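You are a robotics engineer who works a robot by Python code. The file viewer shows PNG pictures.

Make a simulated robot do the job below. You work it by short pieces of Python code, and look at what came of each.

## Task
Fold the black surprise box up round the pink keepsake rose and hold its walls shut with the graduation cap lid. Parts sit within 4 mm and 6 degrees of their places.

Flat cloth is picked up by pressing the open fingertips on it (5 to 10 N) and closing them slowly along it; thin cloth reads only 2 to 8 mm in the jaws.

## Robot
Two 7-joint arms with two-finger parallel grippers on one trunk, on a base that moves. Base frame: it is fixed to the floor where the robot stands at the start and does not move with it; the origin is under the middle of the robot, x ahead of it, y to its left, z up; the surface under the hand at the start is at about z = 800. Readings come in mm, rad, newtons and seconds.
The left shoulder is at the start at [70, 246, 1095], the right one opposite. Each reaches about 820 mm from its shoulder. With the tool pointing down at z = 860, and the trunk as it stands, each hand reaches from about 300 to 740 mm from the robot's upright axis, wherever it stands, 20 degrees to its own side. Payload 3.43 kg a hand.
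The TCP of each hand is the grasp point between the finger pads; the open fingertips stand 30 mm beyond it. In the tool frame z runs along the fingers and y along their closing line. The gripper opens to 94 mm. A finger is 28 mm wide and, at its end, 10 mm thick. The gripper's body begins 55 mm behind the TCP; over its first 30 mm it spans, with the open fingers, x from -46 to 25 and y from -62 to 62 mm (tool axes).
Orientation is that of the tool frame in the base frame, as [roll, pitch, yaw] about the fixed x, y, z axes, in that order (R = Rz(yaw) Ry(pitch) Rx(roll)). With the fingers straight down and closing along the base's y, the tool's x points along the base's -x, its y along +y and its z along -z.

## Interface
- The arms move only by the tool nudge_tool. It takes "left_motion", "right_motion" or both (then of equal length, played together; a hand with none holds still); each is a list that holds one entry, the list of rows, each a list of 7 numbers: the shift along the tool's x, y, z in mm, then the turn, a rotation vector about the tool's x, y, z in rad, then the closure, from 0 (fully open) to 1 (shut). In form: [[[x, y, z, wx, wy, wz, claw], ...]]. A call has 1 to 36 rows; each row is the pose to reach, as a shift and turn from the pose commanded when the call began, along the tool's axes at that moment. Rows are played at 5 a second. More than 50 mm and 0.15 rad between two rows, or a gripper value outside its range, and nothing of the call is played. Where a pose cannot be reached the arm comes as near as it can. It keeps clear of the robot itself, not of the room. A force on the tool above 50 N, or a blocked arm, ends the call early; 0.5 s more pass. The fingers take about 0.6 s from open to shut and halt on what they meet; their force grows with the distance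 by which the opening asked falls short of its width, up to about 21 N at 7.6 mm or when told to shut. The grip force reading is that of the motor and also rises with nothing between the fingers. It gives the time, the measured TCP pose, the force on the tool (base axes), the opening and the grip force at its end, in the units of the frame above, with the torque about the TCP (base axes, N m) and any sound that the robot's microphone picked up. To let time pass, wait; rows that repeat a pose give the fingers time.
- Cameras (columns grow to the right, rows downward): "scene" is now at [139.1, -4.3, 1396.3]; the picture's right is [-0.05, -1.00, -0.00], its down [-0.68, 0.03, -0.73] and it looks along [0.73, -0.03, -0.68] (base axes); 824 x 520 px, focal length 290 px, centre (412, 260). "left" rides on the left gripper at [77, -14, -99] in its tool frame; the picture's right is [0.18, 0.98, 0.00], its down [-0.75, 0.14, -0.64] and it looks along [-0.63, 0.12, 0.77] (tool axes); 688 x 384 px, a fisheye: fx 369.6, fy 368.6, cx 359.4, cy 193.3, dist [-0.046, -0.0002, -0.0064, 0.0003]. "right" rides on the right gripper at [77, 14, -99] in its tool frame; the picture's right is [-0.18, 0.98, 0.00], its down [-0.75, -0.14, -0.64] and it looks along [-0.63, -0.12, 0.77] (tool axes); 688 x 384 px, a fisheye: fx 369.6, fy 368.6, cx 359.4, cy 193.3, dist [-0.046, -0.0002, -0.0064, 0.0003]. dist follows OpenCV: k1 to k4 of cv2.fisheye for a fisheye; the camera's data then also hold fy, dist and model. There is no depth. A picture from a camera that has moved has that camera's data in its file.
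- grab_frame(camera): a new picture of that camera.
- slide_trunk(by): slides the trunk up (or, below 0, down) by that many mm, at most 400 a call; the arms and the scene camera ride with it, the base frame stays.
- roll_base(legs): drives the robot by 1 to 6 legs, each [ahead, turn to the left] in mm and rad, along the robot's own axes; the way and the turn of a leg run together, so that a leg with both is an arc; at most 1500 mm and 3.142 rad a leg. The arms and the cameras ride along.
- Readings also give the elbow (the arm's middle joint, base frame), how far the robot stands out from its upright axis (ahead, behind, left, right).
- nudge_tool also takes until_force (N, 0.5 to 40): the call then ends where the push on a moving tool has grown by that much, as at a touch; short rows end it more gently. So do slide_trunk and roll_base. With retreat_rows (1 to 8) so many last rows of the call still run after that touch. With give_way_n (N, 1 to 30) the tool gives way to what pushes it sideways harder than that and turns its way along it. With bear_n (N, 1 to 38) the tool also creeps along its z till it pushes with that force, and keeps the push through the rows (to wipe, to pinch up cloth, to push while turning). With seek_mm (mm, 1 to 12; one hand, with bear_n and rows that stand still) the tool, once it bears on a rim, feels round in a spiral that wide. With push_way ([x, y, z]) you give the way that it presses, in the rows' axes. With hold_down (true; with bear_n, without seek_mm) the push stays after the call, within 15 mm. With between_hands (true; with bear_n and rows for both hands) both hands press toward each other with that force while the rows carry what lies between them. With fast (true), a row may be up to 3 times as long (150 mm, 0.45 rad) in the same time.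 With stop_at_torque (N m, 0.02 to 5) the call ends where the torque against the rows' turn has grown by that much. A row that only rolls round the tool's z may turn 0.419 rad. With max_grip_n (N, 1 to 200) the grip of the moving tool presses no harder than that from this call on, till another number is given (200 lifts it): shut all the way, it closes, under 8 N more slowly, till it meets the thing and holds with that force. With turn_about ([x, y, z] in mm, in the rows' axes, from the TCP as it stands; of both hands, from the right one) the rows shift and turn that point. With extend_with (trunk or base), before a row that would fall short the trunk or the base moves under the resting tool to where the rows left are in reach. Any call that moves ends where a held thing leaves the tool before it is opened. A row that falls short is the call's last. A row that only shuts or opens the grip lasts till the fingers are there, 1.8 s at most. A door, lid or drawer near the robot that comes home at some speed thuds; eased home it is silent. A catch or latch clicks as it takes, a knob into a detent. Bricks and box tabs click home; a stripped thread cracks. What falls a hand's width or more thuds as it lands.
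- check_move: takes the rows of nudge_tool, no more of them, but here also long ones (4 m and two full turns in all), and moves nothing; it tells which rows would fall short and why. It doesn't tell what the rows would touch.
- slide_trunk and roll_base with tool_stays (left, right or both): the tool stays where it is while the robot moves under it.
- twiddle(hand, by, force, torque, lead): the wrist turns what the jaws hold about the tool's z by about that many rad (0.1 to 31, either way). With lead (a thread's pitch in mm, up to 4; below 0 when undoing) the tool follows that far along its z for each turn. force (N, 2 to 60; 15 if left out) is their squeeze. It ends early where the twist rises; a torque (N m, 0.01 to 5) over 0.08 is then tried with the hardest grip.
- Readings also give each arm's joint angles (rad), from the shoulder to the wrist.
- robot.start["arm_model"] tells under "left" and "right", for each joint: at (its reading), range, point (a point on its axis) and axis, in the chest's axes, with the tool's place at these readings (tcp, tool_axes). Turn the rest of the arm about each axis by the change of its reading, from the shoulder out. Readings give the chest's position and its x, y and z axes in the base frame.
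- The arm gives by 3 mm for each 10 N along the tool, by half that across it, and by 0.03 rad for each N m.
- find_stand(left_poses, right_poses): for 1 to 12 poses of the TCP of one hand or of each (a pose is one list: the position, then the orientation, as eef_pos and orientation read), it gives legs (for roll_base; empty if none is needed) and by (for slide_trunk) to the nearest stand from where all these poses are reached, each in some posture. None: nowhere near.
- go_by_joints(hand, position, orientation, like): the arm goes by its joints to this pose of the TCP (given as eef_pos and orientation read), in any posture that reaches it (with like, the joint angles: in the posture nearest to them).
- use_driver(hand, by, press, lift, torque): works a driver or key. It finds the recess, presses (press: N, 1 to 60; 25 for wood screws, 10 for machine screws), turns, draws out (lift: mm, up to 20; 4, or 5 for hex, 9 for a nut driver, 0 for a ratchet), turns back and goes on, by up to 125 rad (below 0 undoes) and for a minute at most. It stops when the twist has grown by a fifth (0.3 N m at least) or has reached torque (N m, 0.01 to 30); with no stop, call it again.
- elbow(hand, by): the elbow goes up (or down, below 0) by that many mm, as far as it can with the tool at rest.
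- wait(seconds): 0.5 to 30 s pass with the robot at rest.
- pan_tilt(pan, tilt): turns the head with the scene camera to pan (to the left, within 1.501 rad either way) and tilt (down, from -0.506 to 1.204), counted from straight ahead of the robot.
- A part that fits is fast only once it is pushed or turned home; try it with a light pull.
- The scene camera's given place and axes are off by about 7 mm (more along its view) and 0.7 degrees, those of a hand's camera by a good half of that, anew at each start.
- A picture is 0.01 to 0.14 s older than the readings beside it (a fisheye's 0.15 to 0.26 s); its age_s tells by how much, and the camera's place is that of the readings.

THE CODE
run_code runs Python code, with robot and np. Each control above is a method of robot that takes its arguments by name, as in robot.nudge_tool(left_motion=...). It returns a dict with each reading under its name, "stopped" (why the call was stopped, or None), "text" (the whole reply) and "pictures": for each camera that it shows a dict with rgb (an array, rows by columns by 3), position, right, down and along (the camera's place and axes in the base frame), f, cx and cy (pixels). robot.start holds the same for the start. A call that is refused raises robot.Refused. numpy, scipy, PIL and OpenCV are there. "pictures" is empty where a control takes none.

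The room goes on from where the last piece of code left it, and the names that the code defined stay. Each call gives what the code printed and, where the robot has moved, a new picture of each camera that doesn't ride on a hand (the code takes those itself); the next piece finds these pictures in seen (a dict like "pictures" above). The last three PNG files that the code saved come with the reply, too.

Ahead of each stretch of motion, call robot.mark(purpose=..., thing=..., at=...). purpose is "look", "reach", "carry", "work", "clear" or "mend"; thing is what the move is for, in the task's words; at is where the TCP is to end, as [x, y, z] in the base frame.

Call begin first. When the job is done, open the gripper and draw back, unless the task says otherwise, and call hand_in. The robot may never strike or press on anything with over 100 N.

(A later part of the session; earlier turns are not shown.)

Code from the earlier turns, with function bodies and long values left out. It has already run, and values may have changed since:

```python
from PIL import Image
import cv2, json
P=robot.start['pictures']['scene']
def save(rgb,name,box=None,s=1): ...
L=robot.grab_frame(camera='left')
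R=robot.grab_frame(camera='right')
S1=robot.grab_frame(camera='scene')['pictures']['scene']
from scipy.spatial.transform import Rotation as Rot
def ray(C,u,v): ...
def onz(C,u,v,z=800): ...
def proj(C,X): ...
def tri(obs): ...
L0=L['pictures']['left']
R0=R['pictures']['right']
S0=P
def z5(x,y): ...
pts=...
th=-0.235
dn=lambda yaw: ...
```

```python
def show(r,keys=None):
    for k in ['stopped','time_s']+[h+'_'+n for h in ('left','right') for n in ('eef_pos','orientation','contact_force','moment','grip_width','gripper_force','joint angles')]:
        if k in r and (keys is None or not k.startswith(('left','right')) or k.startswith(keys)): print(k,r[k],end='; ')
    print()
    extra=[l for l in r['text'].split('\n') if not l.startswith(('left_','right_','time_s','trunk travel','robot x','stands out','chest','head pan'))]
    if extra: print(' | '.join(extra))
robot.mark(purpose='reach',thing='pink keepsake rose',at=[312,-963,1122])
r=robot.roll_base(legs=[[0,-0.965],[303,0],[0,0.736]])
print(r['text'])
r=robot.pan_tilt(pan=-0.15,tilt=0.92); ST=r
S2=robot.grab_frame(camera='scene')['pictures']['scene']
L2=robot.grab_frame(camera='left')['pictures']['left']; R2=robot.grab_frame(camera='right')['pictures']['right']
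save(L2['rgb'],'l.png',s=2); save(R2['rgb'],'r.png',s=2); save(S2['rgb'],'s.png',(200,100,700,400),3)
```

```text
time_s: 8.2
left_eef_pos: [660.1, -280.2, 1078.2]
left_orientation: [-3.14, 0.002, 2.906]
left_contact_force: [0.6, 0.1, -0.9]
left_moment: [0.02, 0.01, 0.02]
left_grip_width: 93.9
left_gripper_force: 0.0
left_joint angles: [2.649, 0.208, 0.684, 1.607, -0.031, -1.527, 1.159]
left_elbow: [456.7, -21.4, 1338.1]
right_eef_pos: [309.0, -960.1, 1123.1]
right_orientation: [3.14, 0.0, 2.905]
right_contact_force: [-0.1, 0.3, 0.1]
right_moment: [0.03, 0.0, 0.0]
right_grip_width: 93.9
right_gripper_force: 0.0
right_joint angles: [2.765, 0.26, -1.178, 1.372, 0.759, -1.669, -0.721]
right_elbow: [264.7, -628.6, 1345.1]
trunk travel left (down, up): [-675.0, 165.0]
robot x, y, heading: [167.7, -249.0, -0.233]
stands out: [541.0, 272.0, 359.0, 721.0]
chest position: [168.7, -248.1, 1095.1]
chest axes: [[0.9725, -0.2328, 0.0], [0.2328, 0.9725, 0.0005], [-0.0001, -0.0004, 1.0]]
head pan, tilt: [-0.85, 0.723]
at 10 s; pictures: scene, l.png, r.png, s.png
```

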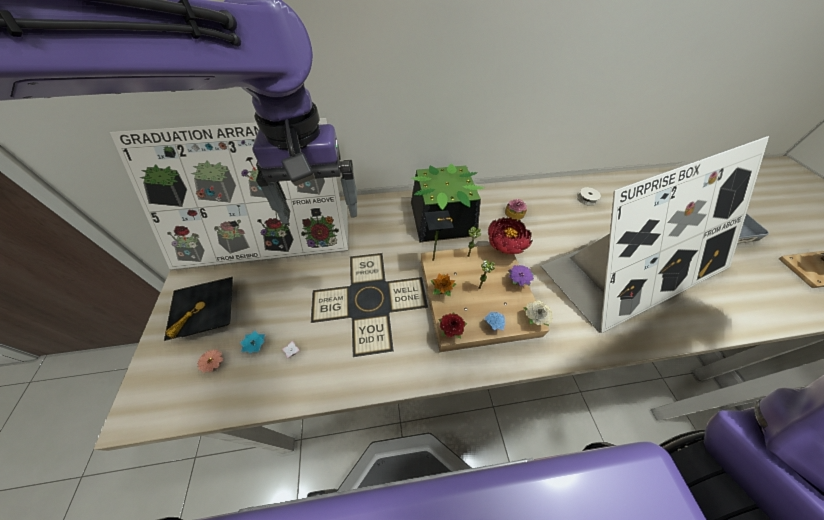

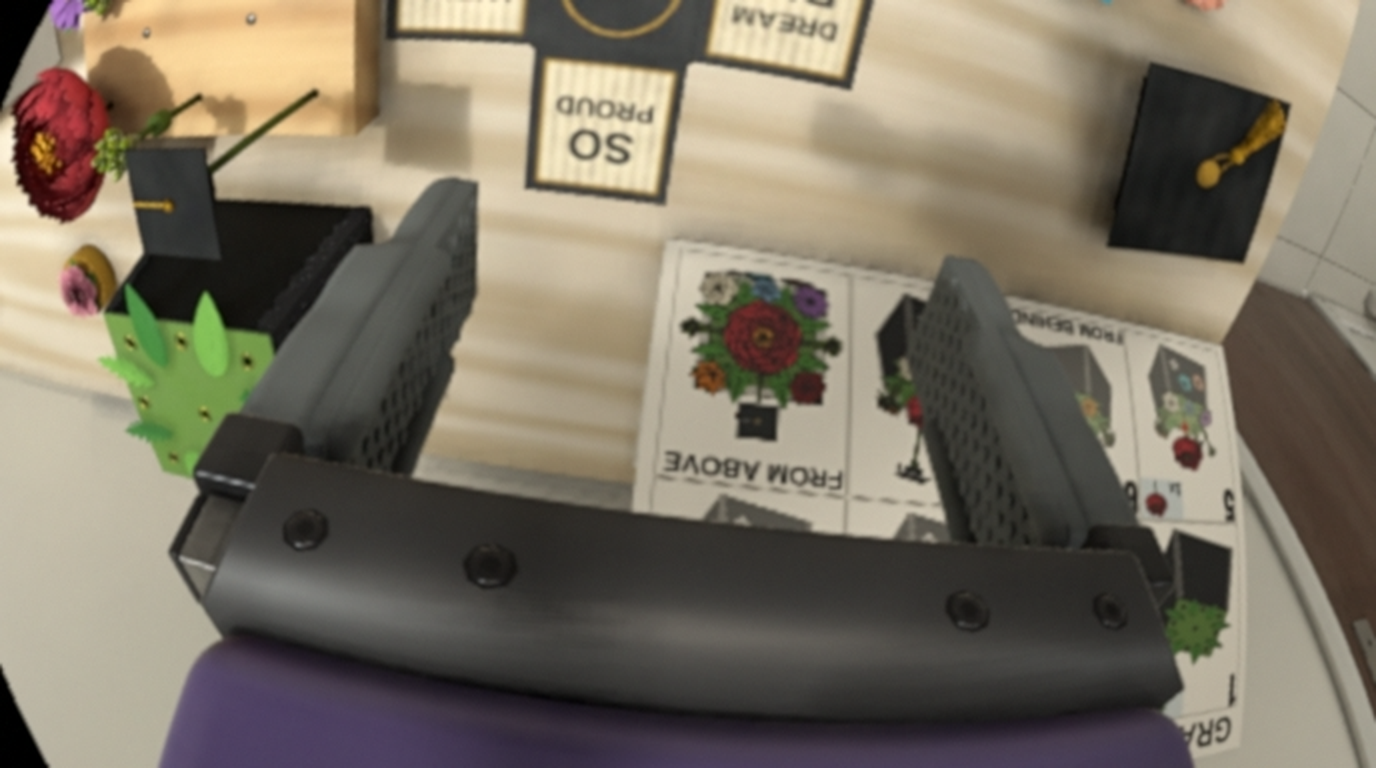

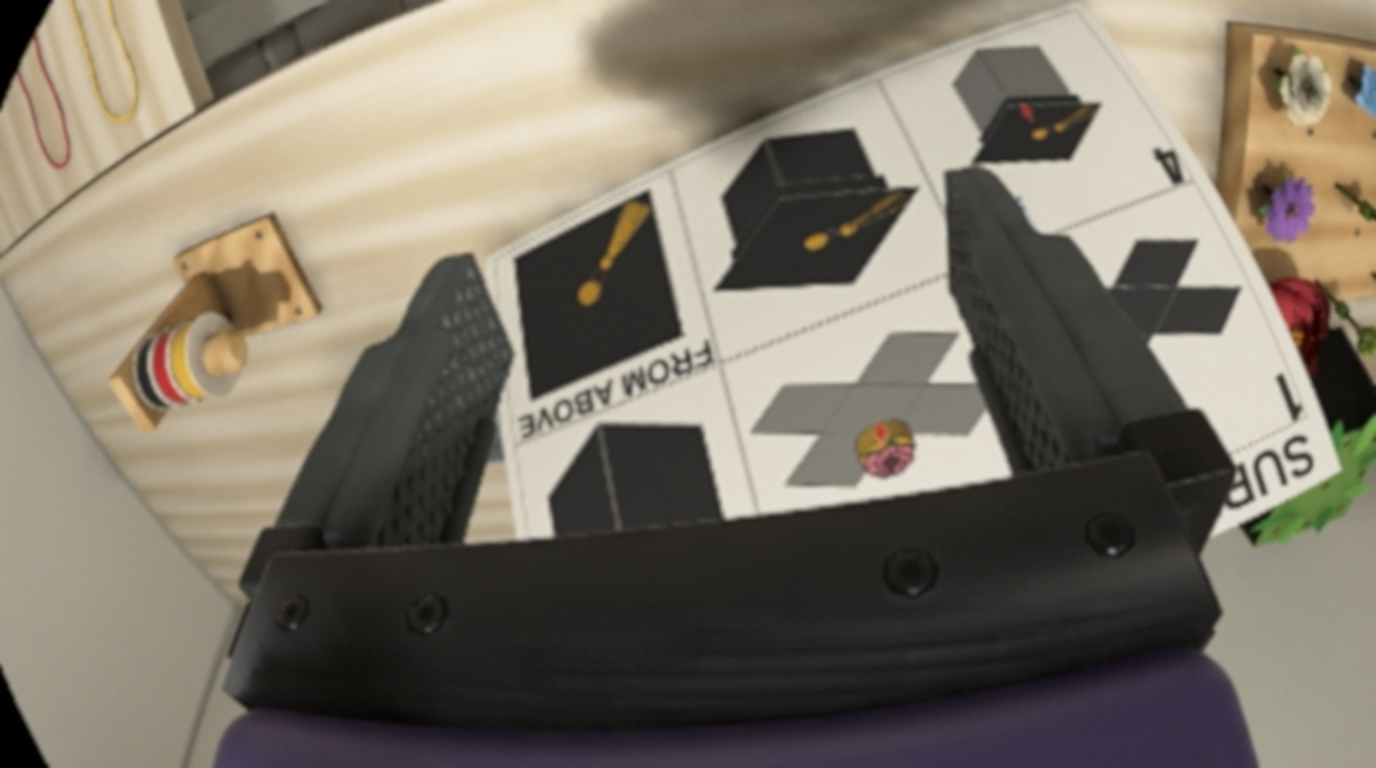

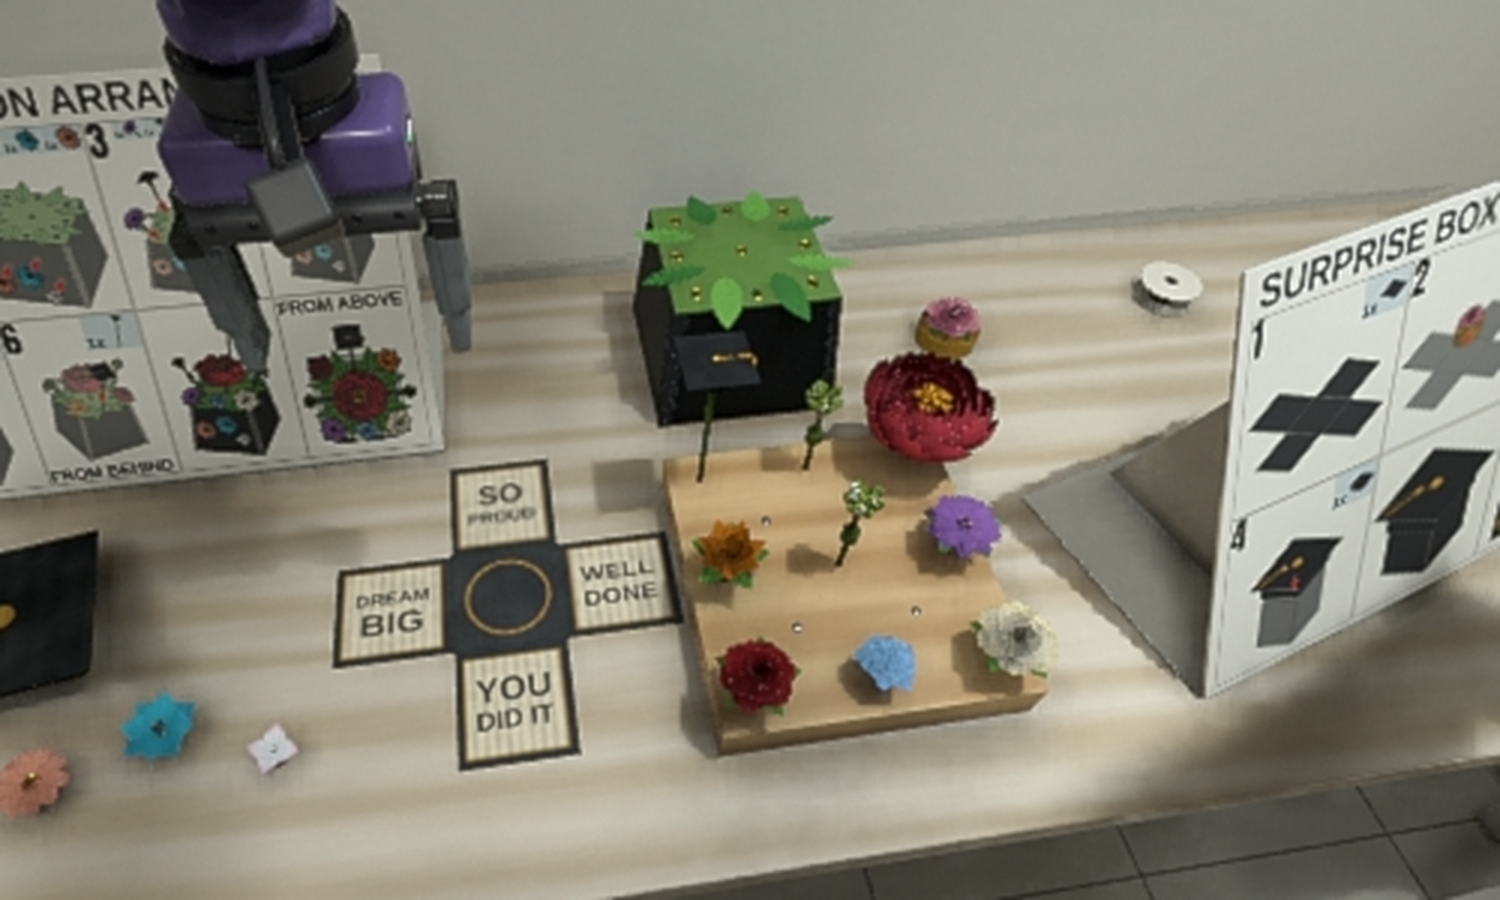

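```python
np.set_printoptions(precision=1)
TH=-0.233
U=np.array([np.cos(TH),np.sin(TH),0]);V=np.array([-np.sin(TH),np.cos(TH),0]);Z=np.array([0,0,1.])
M=np.stack([U,V,Z])
def uv(X): return M@np.array(X,float)
def W(u,v,z): return M.T@np.array([u,v,z],float)
s3=lambda x,y:(200+x/3-.33,100+y/3-.33)
h2=lambda x,y:(x/2-.25,y/2-.25)
def T(name,obs):
    X,e=tri(obs); print(name,X,'uv',uv(X),np.round(e,1)); return X
T('rose top',[(S0,540+512/4,190+258/4),(S2,*s3(953,313)),(L2,*h2(74,291))])
T('peony',[(S0,540+530/4,190+320/4),(S2,*s3(935,398)),(L2,*h2(45,152))])
T('pick',[(S0,540+285/4,190+201/4),(S2,*s3(717,358)),(L2,*h2(168,206))])
T('planter FR top',[(S0,540+402/4,190+188/4),(S2,*s3(840,299)),(L2,*h2(106,315))])
T('planter FL top',[(S0,540+195/4,190+168/4),(S2,*s3(672,313)),(L2,*h2(272,336))])
T('far_l',[(S0,*z5(732,160)),(S2,*s3(450,467)),(L2,*h2(666,204)),(L0,*h2(175,352))])
T('far_r',[(S0,*z5(869,176)),(S2,*s3(548,459)),(L2,*h2(525,187)),(L0,*h2(109,330))])
T('left_far',[(S0,*z5(580,241)),(S2,*s3(338,571)),(L2,*h2(851,88)),(L0,*h2(254,298))])
T('right_far',[(S0,*z5(1060,308)),(S2,*s3(668,532)),(L2,*h2(386,38))])
T('knob',[(S0,*z5(180,180)),(L0,*h2(536,398)),(L2,*h2(1208,174)),(S2,*s3(3,616))])
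T('lid far right',[(S0,*z5(290,115)),(L0,*h2(449,441)),(L2,*h2(1108,245)),(S2,*s3(98,532))])
T('lid near right',[(S0,*z5(290,263)),(L0,*h2(480,305)),(L2,*h2(1150,63)),(S2,*s3(90,675))])
T('lid near left',[(S0,*z5(66,259)),(L0,*h2(642,339)),(L2,*h2(1290,103))])
T('lid far left',[(L0,*h2(613,472)),(L2,*h2(1244,263))])
T('scard TL',[(S0,808,240),(S2,*s3(1243,270)),(R2,*h2(1341,468))])
print('scard TR',[uv(onz(S2,769,136,z)) for z in (1050,1070)])
print('block',[uv(onz(S2,*s3(x,y),z)) for x,y,z in[(718,757,800),(1035,710,800),(664,460,825)]],uv(onz(L2,*h2(378,115))))
save(S2['rgb'],'a.png',(490,185,545,240),16); save(L2['rgb'],'b.png',(15,110,75,170),14); save(L2['rgb'],'c.png',(180,0,450,115),5)
```

```text
rose top [ 746.5 -790.8  830. ] uv [ 909.  -597.1  830. ] [4.  4.  1.7]
peony [ 617.1 -664.4  898.1] uv [ 753.8 -504.   898.1] [2.9 2.9 0.8]
pick [ 652.1 -494.7  969. ] uv [ 748.7 -330.7  969. ] [3.3 4.  1.8]
planter FR top [ 724.8 -641.6  915.9] uv [ 853.3 -456.9  915.9] [2.8 2.6 0.3]
planter FL top [ 748.4 -507.   922.6] uv [ 845.3 -320.5  922.6] [6.  5.8 1.7]
far_l [ 760.  -313.3  805.2] uv [ 811.8 -129.3  805.2] [0.6 7.7 4.1 3.8]
far_r [ 742.2 -391.3  805.9] uv [ 812.5 -209.4  805.9] [1.3 3.6 4.2 1.8]
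left_far [ 693.6 -209.4  807.3] uv [723.3 -43.6 807.3] [1.9 6.4 5.3 3.7]
right_far [ 637.6 -457.1  805.8] uv [ 725.9 -297.5  805.8] [1.8 2.4 0.7]
knob [723.   11.4 834. ] uv [700.8 178.  834. ] [4.7 4.4 7.6 8.5]
lid far right [776.2 -51.8 832.5] uv [767.2 128.8 832.5] [3.9 4.2 7.1 7.5]
lid near right [665.  -37.8 821. ] uv [655.8 116.7 821. ] [8.  9.3 9.3 5.6]
lid near left [664.2  72.3 830.5] uv [629.6 223.7 830.5] [7.  1.6 5.4]
lid far left [780.6  64.9 827.4] uv [744.5 243.4 827.4] [0.7 0.7]
scard TL [ 518.8 -742.7 1066.1] uv [ 676.3 -602.8 1066.1] [1.3 4.2 3. ]
scard TR [array([  812.2, -1052.4,  1050. ]), array([  784.3, -1001.9,  1070. ])]
block [array([ 547.1, -300. ,  800. ]), array([ 546.3, -526. ,  800. ]), array([ 786.3, -303.4,  825. ])] [ 774.  -304.6  800. ]
at 10 s; pictures: a.png, b.png, c.png
```

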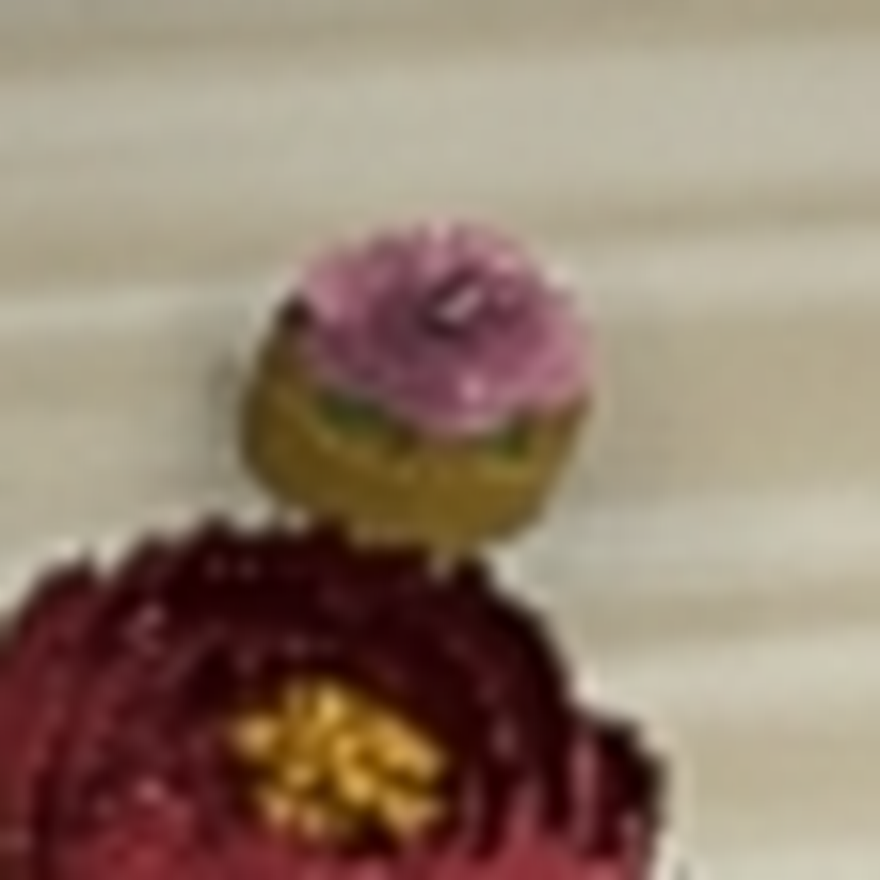

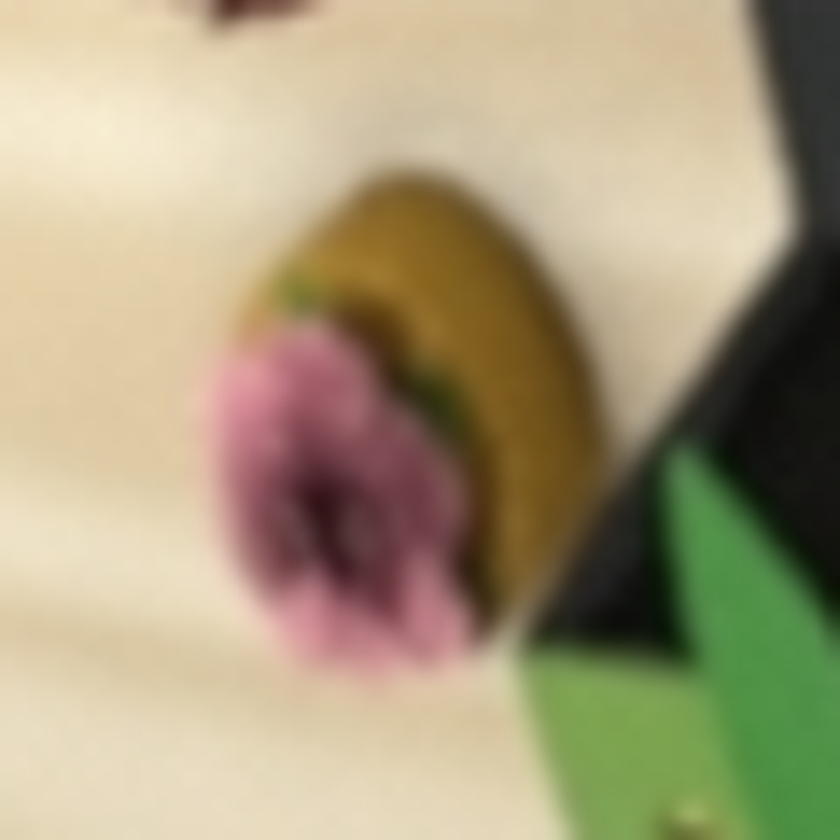

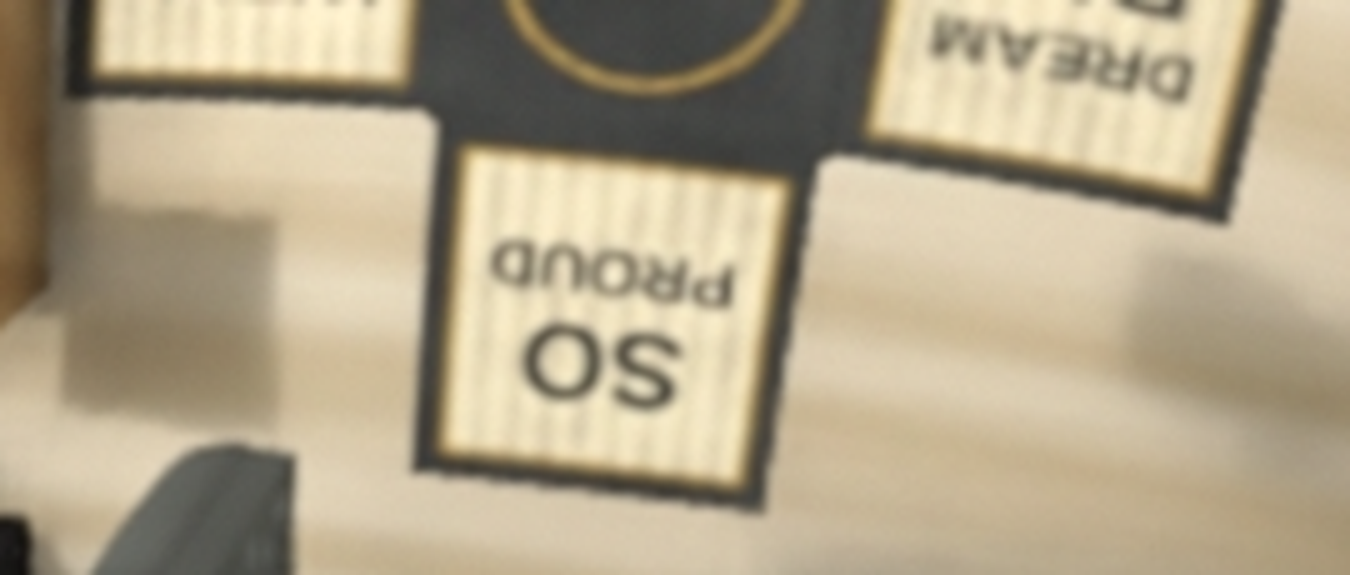

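```python
from scipy.spatial.transform import Slerp
from scipy.interpolate import CubicSpline, PchipInterpolator
def pose(h,r=None):
    r=r or ST
    return np.array(r[h+'_eef_pos'],float),Rot.from_euler('xyz',r[h+'_orientation'])
def Rdown(yaw=0,tilt=0,roll=0):
    # yaw about z from table axes; tilt>0 : fingers lean toward -tool x (away from camera side)
    return Rot.from_euler('z',TH+yaw)*Rot.from_euler('y',-tilt)*Rot.from_euler('x',roll)*Rot.from_matrix(np.diag([-1,1,-1.]))
def rows_from(h,poses,p0R0=None):
    p0,R0_=p0R0 or pose(h)
    return [[*map(float,R0_.inv().apply(p-p0)),*map(float,(R0_.inv()*Rq).as_rotvec()),float(np.clip(c,0,1))] for p,Rq,c in poses]
def path(h,wps,c0,step=40,rstep=0.12,blend=40,start=None,n=None,ease=True):
    p0,R0_=start or pose(h)
    Ps=[p0]+[np.array(w[0],float) for w in wps];Rs=[R0_]+[w[1] for w in wps];Cs=[c0]+[w[2] for w in wps]
    seg=[max(np.linalg.norm(Ps[i+1]-Ps[i])/step,(Rs[i].inv()*Rs[i+1]).magnitude()/rstep,1e-3) for i in range(len(wps))]
    s=np.r_[0,np.cumsum(seg)];tot=s[-1]
    N=2000;ss=np.linspace(0,tot,N)
    PP=np.stack([np.interp(ss,s,np.array(Ps)[:,k]) for k in range(3)],1)
    if len(wps)>1 and blend>0:
        w=max(1,int(blend/step/tot*N/2)); w=min(w,N//3)
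        pad=np.r_[2*PP[0]-PP[w:0:-1],PP,2*PP[-1]-PP[-2:-w-2:-1]]
        PP=np.stack([np.convolve(pad[:,k],np.ones(2*w+1)/(2*w+1),'valid') for k in range(3)],1)
    sl=Slerp(s,Rot.concatenate(Rs))
    n=n or int(np.ceil(tot))+(2 if ease and tot>1.5 else 0); n=max(n,1)
    wt=np.ones(n)
    if ease and n>=4: wt[0]=.4;wt[-1]=.3;wt[1]=.8;wt[-2]=.7
    t=np.cumsum(wt)/wt.sum()*tot; t[-1]=tot
    return [(np.array([np.interp(x,ss,PP[:,k]) for k in range(3)]),sl(min(x,tot)),np.interp(x,s,Cs)) for x in t]
def brief(r,hs=('left','right')):
    print('t',r['time_s'],'stopped',r['stopped'])
    for h in hs:
        p,Rq=pose(h,r)
        print(' ',h,'uv',uv(p),'ori',r[h+'_orientation'],'F',uv(r[h+'_contact_force']),'M',r[h+'_moment'],'w',r[h+'_grip_width'],'g',r[h+'_gripper_force'],'elbow',uv(r[h+'_elbow']),'q',r[h+'_joint angles'])
    extra=[l for l in r['text'].split('\n') if l and not l.startswith(('left_','right_','time_s','trunk travel','robot x','stands out','chest','head pan'))]
    if extra: print('  '+' | '.join(extra))
def go(left=None,right=None,**kw):
    global ST
    a={}
    if left is not None: a['left_motion']=[rows_from('left',left)]
    if right is not None: a['right_motion']=[rows_from('right',right)]
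    ST=robot.nudge_tool(**a,**kw); brief(ST,[h for h,x in(('left',left),('right',right)) if x is not None]); return ST
def chk(left=None,right=None):
    a={}
    if left is not None: a['left_motion']=[rows_from('left',left)]
    if right is not None: a['right_motion']=[rows_from('right',right)]
    print(robot.check_move(**a)['text'])
def cam(n): return robot.grab_frame(camera=n)['pictures'][n]
def mark(p,t,at): robot.mark(purpose=p,thing=t,at=[float(round(x,1)) for x in at])
mark('reach','pink keepsake rose',W(718,-750,1123))
ST=robot.roll_base(legs=[[28,0.28]]); brief(ST); print(ST['robot x, y, heading'],ST['chest position'])
S3=cam('scene');L3=cam('left');R3=cam('right')
pr=path('right',[(W(860,-640,1125),Rdown(0),0),(W(900,-596,1000),Rdown(0),0),(W(905,-595,834),Rdown(0),0)],0)
chk(right=pr)
save(L3['rgb'],'l.png',s=2); save(R3['rgb'],'r.png',s=2)
```

```text
t 11.5 stopped None
  left uv [ 686.9   21.1 1078.4] ori [-3.141, 0.003, -3.083] F [-0.2 -0.5 -0.5] M [0.01, 0.01, 0.0] w 93.9 g 0.1 elbow [ 382.6  142.  1336.5] q [2.651, 0.208, 0.684, 1.609, -0.031, -1.525, 1.159]
  right uv [ 725.1 -743.3 1123. ] ori [3.141, -0.001, -3.083] F [-0.3 -1.  -1.3] M [-0.01, 0.01, -0.05] w 93.9 g 0.0 elbow [ 521.8 -480.6 1345.4] q [2.766, 0.26, -1.176, 1.372, 0.757, -1.669, -0.719]
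[195.3, -247.6, 0.054] [194.8, -249.9, 1094.7]
every row is in reach
at 12 s; pictures: scene, l.png, r.png
```

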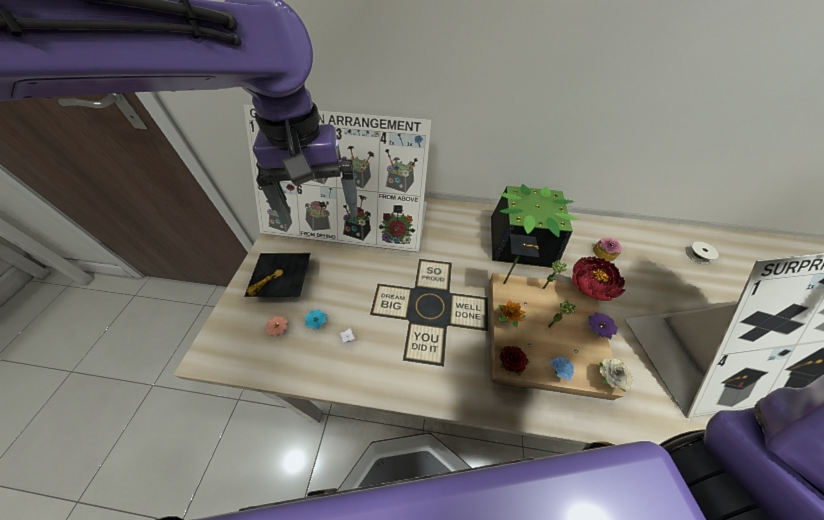

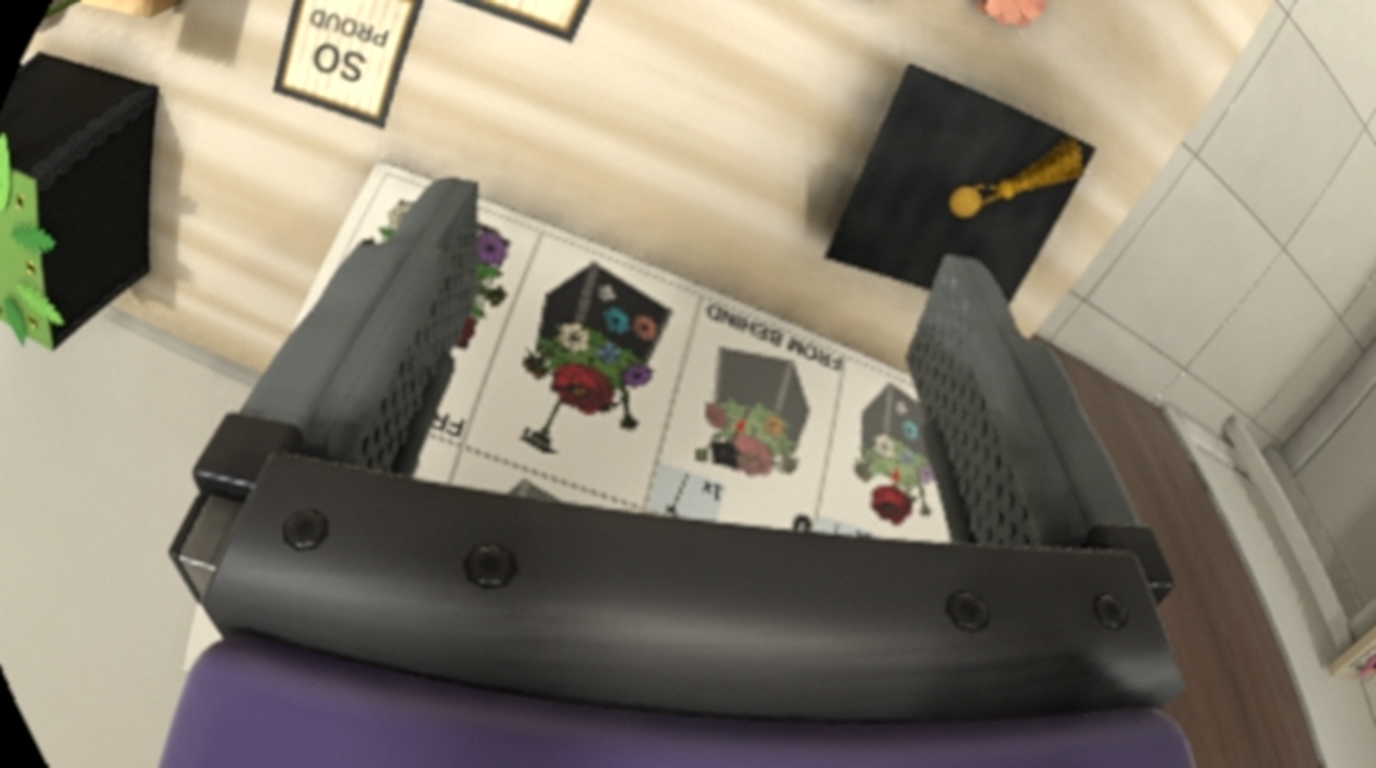

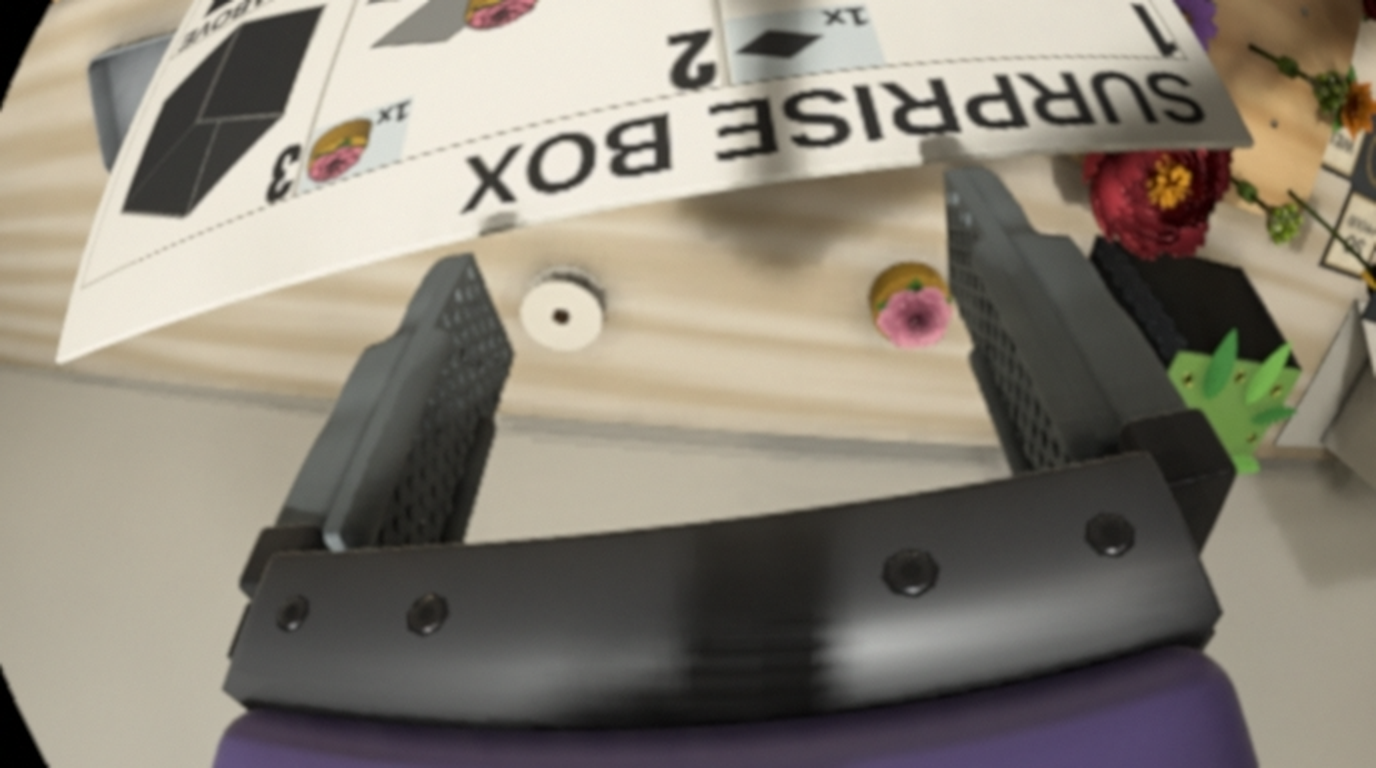

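```python
T('rose top',[(S2,*s3(953,313)),(L2,*h2(74,291)),(R3,*h2(918,319))])
T('scard TL',[(S2,*s3(1243,270)),(R2,*h2(1341,468)),(R3,*h2(1254,146))])
T('scard TR',[(S2,769,136),(R3,*h2(56,362))])
mark('reach','pink keepsake rose',W(895,-594,960))
pr=path('right',[(W(850,-635,1122),Rdown(0.1),0),(W(890,-596,1040),Rdown(0),0),(W(895,-594,960),Rdown(0),0)],0,step=38,blend=70)
go(right=pr)
R4=cam('right');S4=cam('scene')
save(R4['rgb'],'r.png',s=2)
```

```text
rose top [ 742.5 -785.7  835.4] uv [ 903.9 -593.1  835.4] [3.7 0.9 3.8]
scard TL [ 520.  -742.7 1066.6] uv [ 677.4 -602.6 1066.6] [3.2 4.  1. ]
scard TR [  534.2 -1152.1  1071.3] uv [ 785.8 -997.6 1071.3] [3.3 3.3]
t 14.4 stopped None
  right uv [ 892.6 -592.9  959.1] ori [-3.142, 0.0, 2.908] F [0.1 0.2 0.5] M [0.01, -0.04, 0.0] w 93.9 g 0.0 elbow [ 630.  -413.  1255.5] q [2.238, 0.155, -0.846, 1.26, 1.002, -1.4, -0.257]
  right joints allow a turn about the tool's z of: [3.316, -3.665]
at 14 s; pictures: scene, r.png
```

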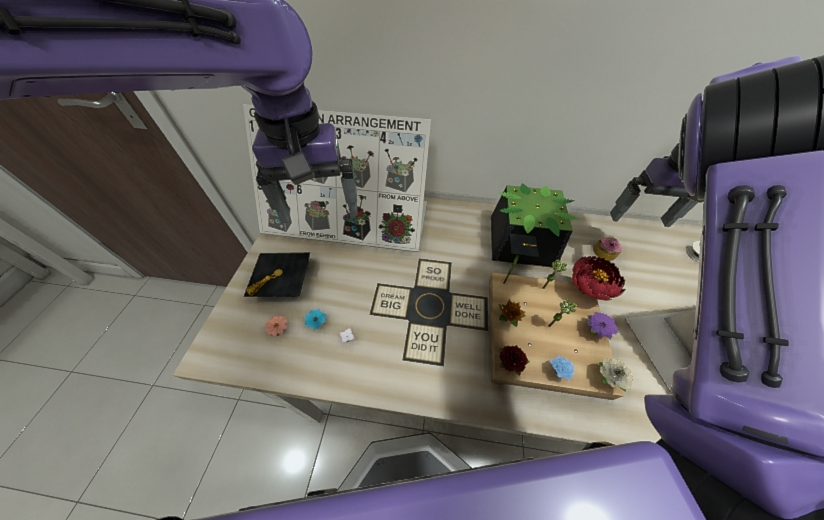

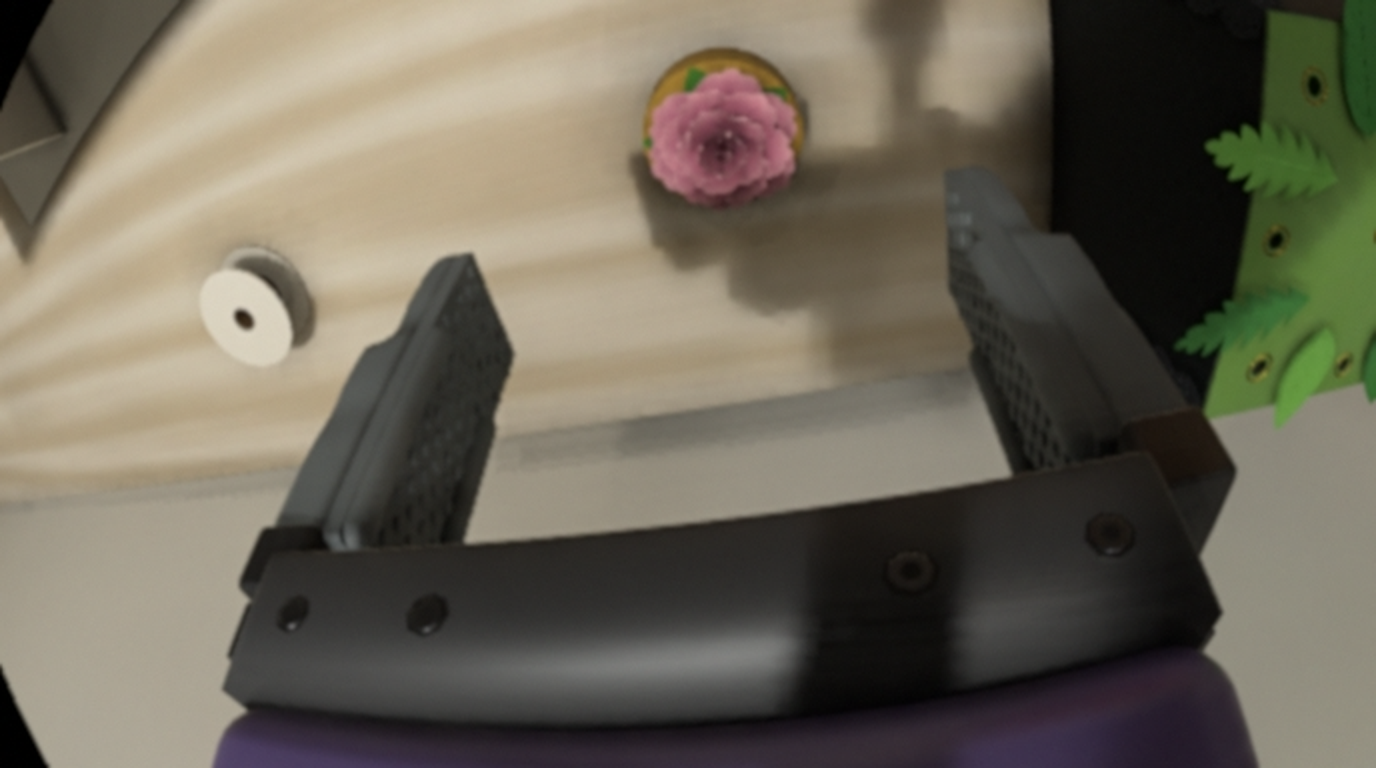

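```python
from PIL import ImageDraw
def overlay(C,polys,name,box=None,s=3,gain=1.0,gamma=1.0):
    a=np.clip((np.asarray(C['rgb']).astype(float)/255)**gamma*gain,0,1)*255
    im=Image.fromarray(a.astype(np.uint8))
    if box is None: box=(0,0,im.width,im.height)
    im=im.crop(box); im=im.resize((im.width*s,im.height*s),Image.BICUBIC); d=ImageDraw.Draw(im)
    for pl,col in polys:
        q=(proj(C,pl)-np.array(box[:2])+.5)*s
        if len(q)==1: d.ellipse([q[0,0]-3,q[0,1]-3,q[0,0]+3,q[0,1]+3],outline=col)
        else: d.line([tuple(x) for x in q],fill=col,width=1)
    im.save(name)
def circ(c,r,n=60): return [np.array(c)+r*np.array([np.cos(a),np.sin(a),0]) for a in np.linspace(0,2*np.pi,n)]
def toolpts(h,pts,r=None):
    p,Rq=pose(h,r); return [p+Rq.apply(x) for x in pts]
T('rose top',[(S2,*s3(953,313)),(L2,*h2(74,291)),(R3,*h2(918,319)),(R4,*h2(722,146))])
T('rose top',[(R3,*h2(918,319)),(R4,*h2(722,146))])
T('spool',[(R3,*h2(561,316)),(R4,*h2(244,319))])
for z in (800,820): print(z,[uv(onz(R4,*h2(*p),z)) for p in [(722,47),(643,130),(805,125)]])
f=[]
for sg in(1,-1):
    f.append((toolpts('right',[(14,sg*47,-30),(14,sg*47,30),(-14,sg*47,30),(-14,sg*47,-30)]),'red'))
    f.append((toolpts('right',[(14,sg*47,30),(14,sg*57,30),(-14,sg*57,30),(-14,sg*47,30)]),'yellow'))
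c=W(903,-593,0)
overlay(R4,f+[(circ(c+[0,0,800],27),'cyan'),(circ(c+[0,0,820],27),'blue')],'a.png',(170,0,600,280),3,gamma=.7)
overlay(R4,[(circ(c+[0,0,800],27),'cyan'),(circ(c+[0,0,820],27),'blue')],'b.png',(305,10,415,120),8,gamma=.8)
overlay(R3,[(circ(c+[0,0,800],27),'cyan'),(circ(c+[0,0,820],27),'blue')],'c.png',(420,120,490,190),12,gamma=.8)
```

```text
rose top [ 741.8 -785.4  835.7] uv [ 903.1 -592.9  835.7] [4.  1.4 3.4 1.4]
rose top [ 741.7 -785.3  830.8] uv [ 902.9 -592.9  830.8] [0.6 0.6]
spool [  718.5 -1022.2   815.1] uv [ 935.1 -828.7  815.1] [0.8 0.8]
800 [array([ 876.9, -588.1,  800. ]), array([ 903. , -622.4,  800. ]), array([ 911.9, -563.7,  800. ])]
820 [array([ 872.3, -587.3,  820. ]), array([ 896.4, -619. ,  820. ]), array([ 904.6, -564.8,  820. ])]
at 14 s; pictures: a.png, b.png, c.png
```

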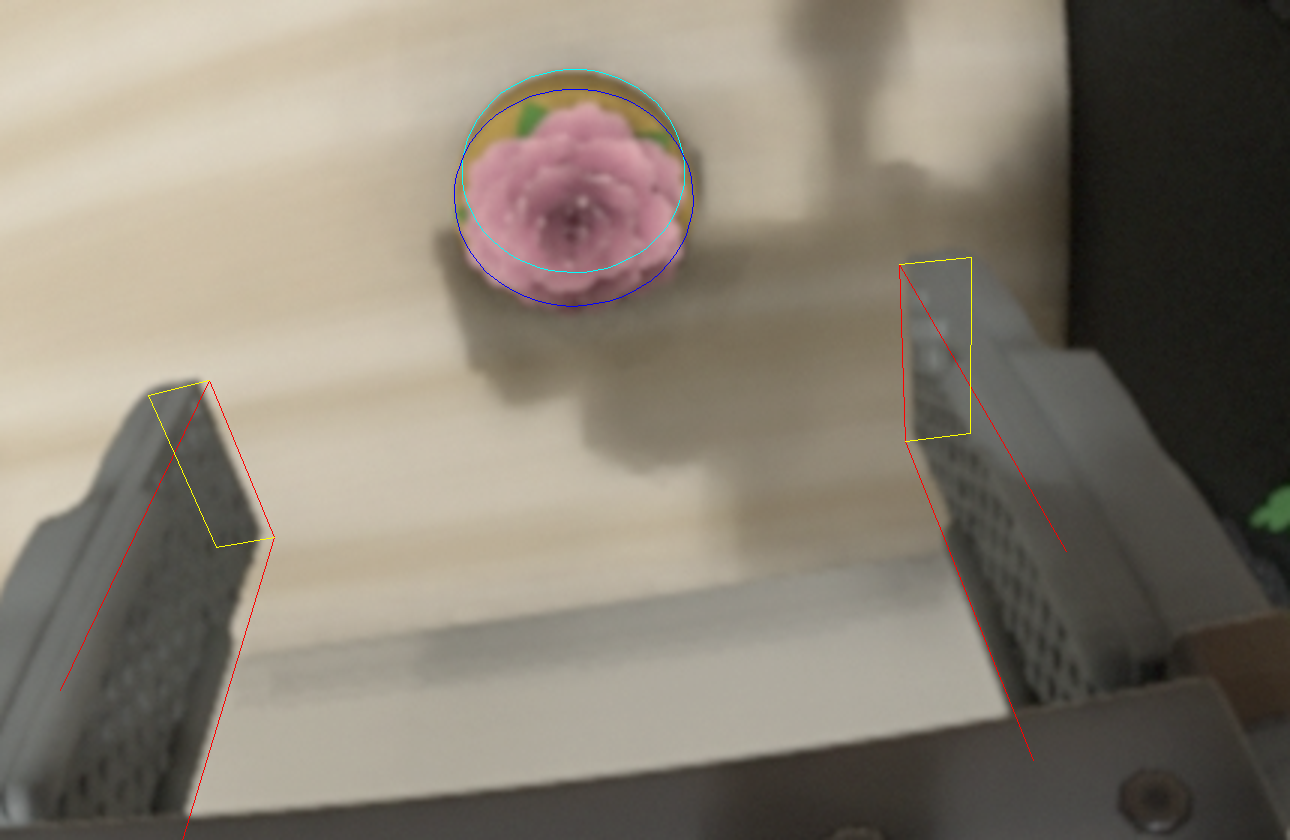

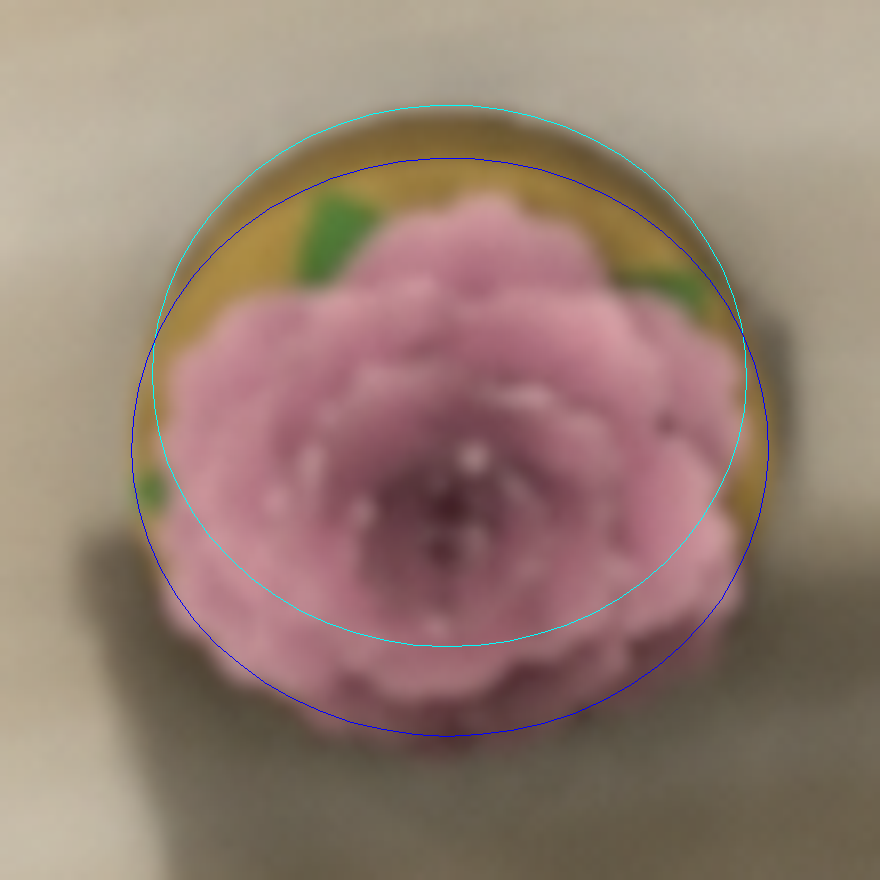

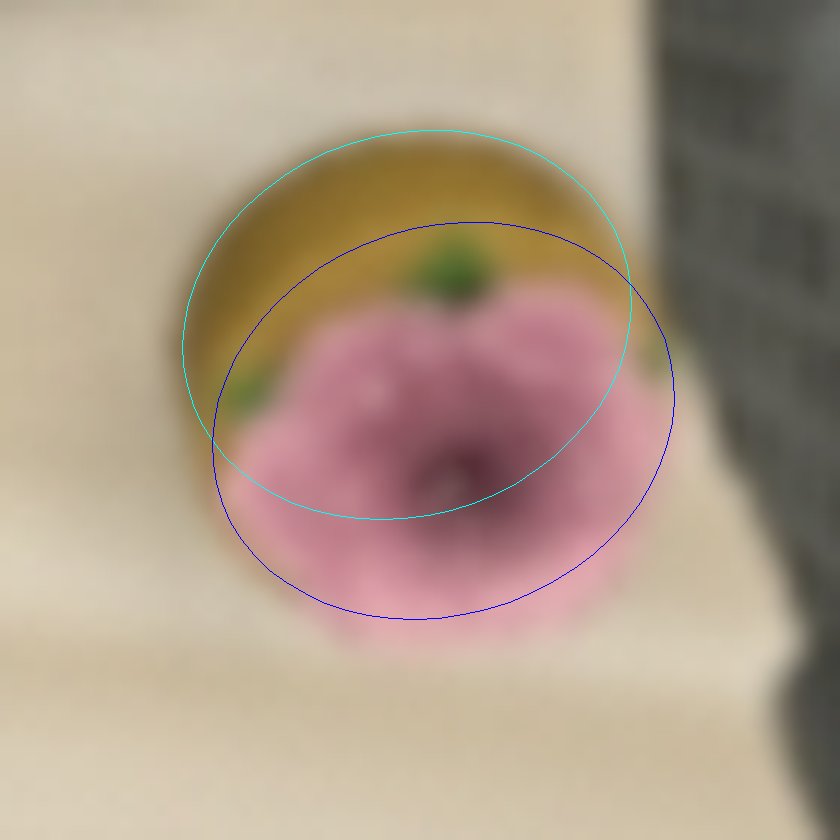

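```python
mark('reach','pink keepsake rose',W(903,-593,835))
pr=path('right',[(W(903.5,-593,890),Rdown(0),0.1),(W(903.5,-593,835),Rdown(0),0.15)],0,step=28,blend=40)
go(right=pr)
R5=cam('right')
c=W(903,-593,0)
overlay(R5,[(circ(c+[0,0,800],27.5),'cyan'),(circ(c+[0,0,820],27.5),'blue')],'b.png',(170,30,560,300),3,gamma=.8)
```

```text
t 16.1 stopped None
  right uv [ 909.1 -594.4  837.6] ori [3.14, 0.003, 2.91] F [0.1 0.2 0.3] M [-0.03, 0.01, 0.0] w 80.3 g 0.1 elbow [ 662.1 -424.8 1183.3] q [1.974, 0.246, -0.74, 1.155, 1.033, -1.19, -0.346]
  right joints allow a turn about the tool's z of: [3.316, -3.491]
at 16 s; pictures: scene, b.png
```

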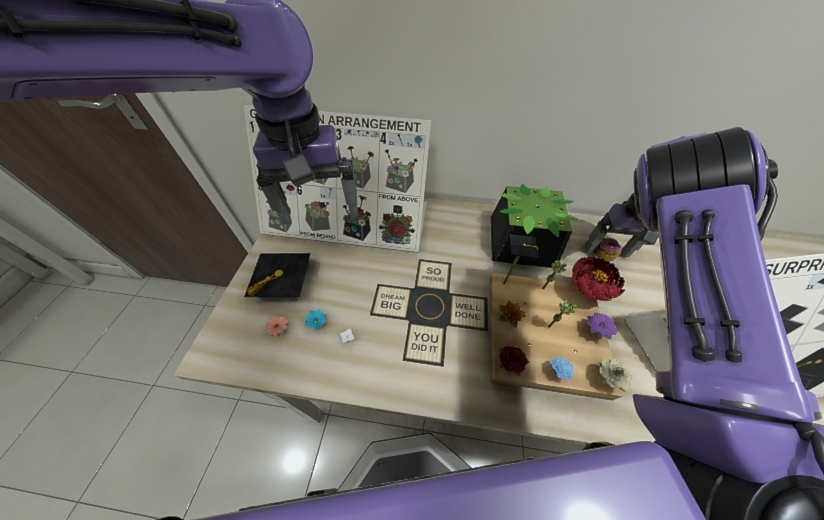

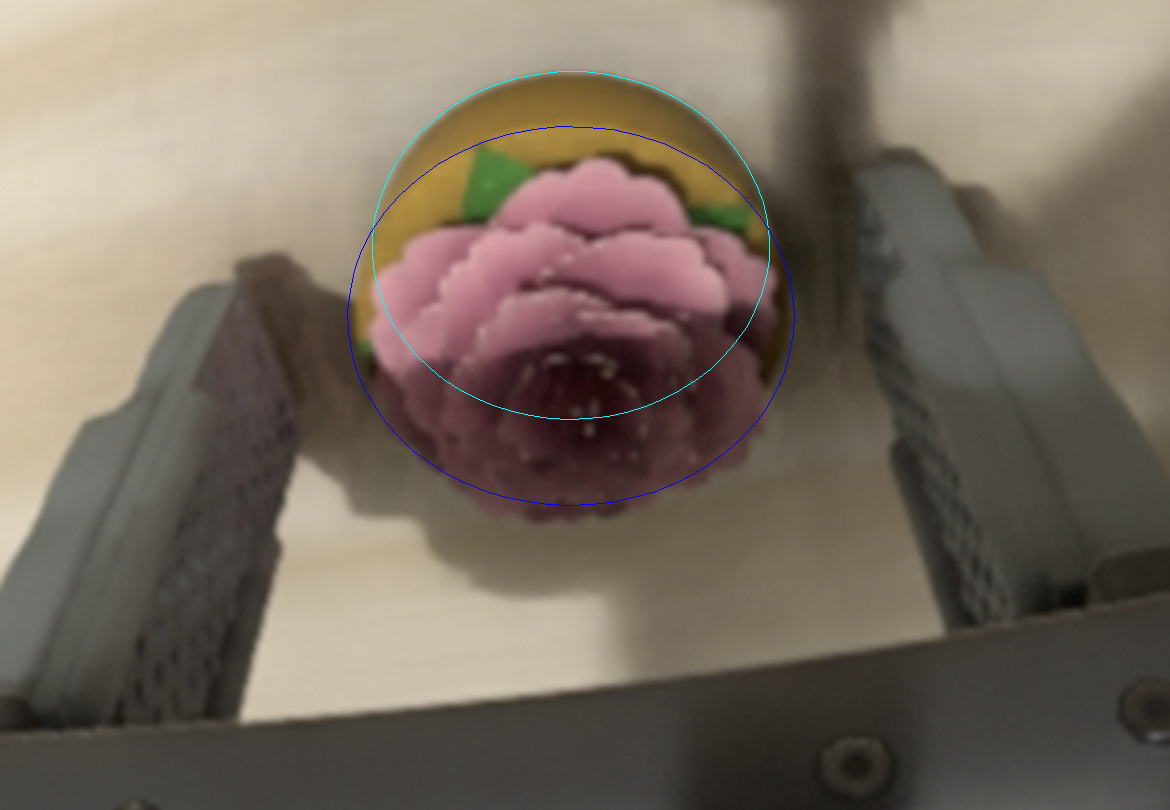

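```python
tg=W(903,-593,834.5)
go(right=[(tg,Rdown(0),0.2),(tg,Rdown(0),0.3),(tg,Rdown(0),0.4),(tg,Rdown(0),0.6),(tg,Rdown(0),0.6)],max_grip_n=14)
R6=cam('right'); G6=ST
overlay(R6,[(circ(c+[0,0,800],27.5),'cyan'),(circ(c+[0,0,820],27.5),'blue')],'b.png',(170,30,560,300),3,gamma=.8)
```

```text
t 17.8 stopped None
  right uv [ 902.6 -592.6  834. ] ori [3.14, -0.002, 2.909] F [-0.2 -0.3  0.6] M [-0.02, 0.02, -0.01] w 54.9 g 12.2 elbow [ 659.5 -424.6 1183.2] q [1.983, 0.234, -0.738, 1.192, 1.03, -1.173, -0.361]
  right joints allow a turn about the tool's z of: [3.316, -3.491]
at 18 s; pictures: scene, b.png
```

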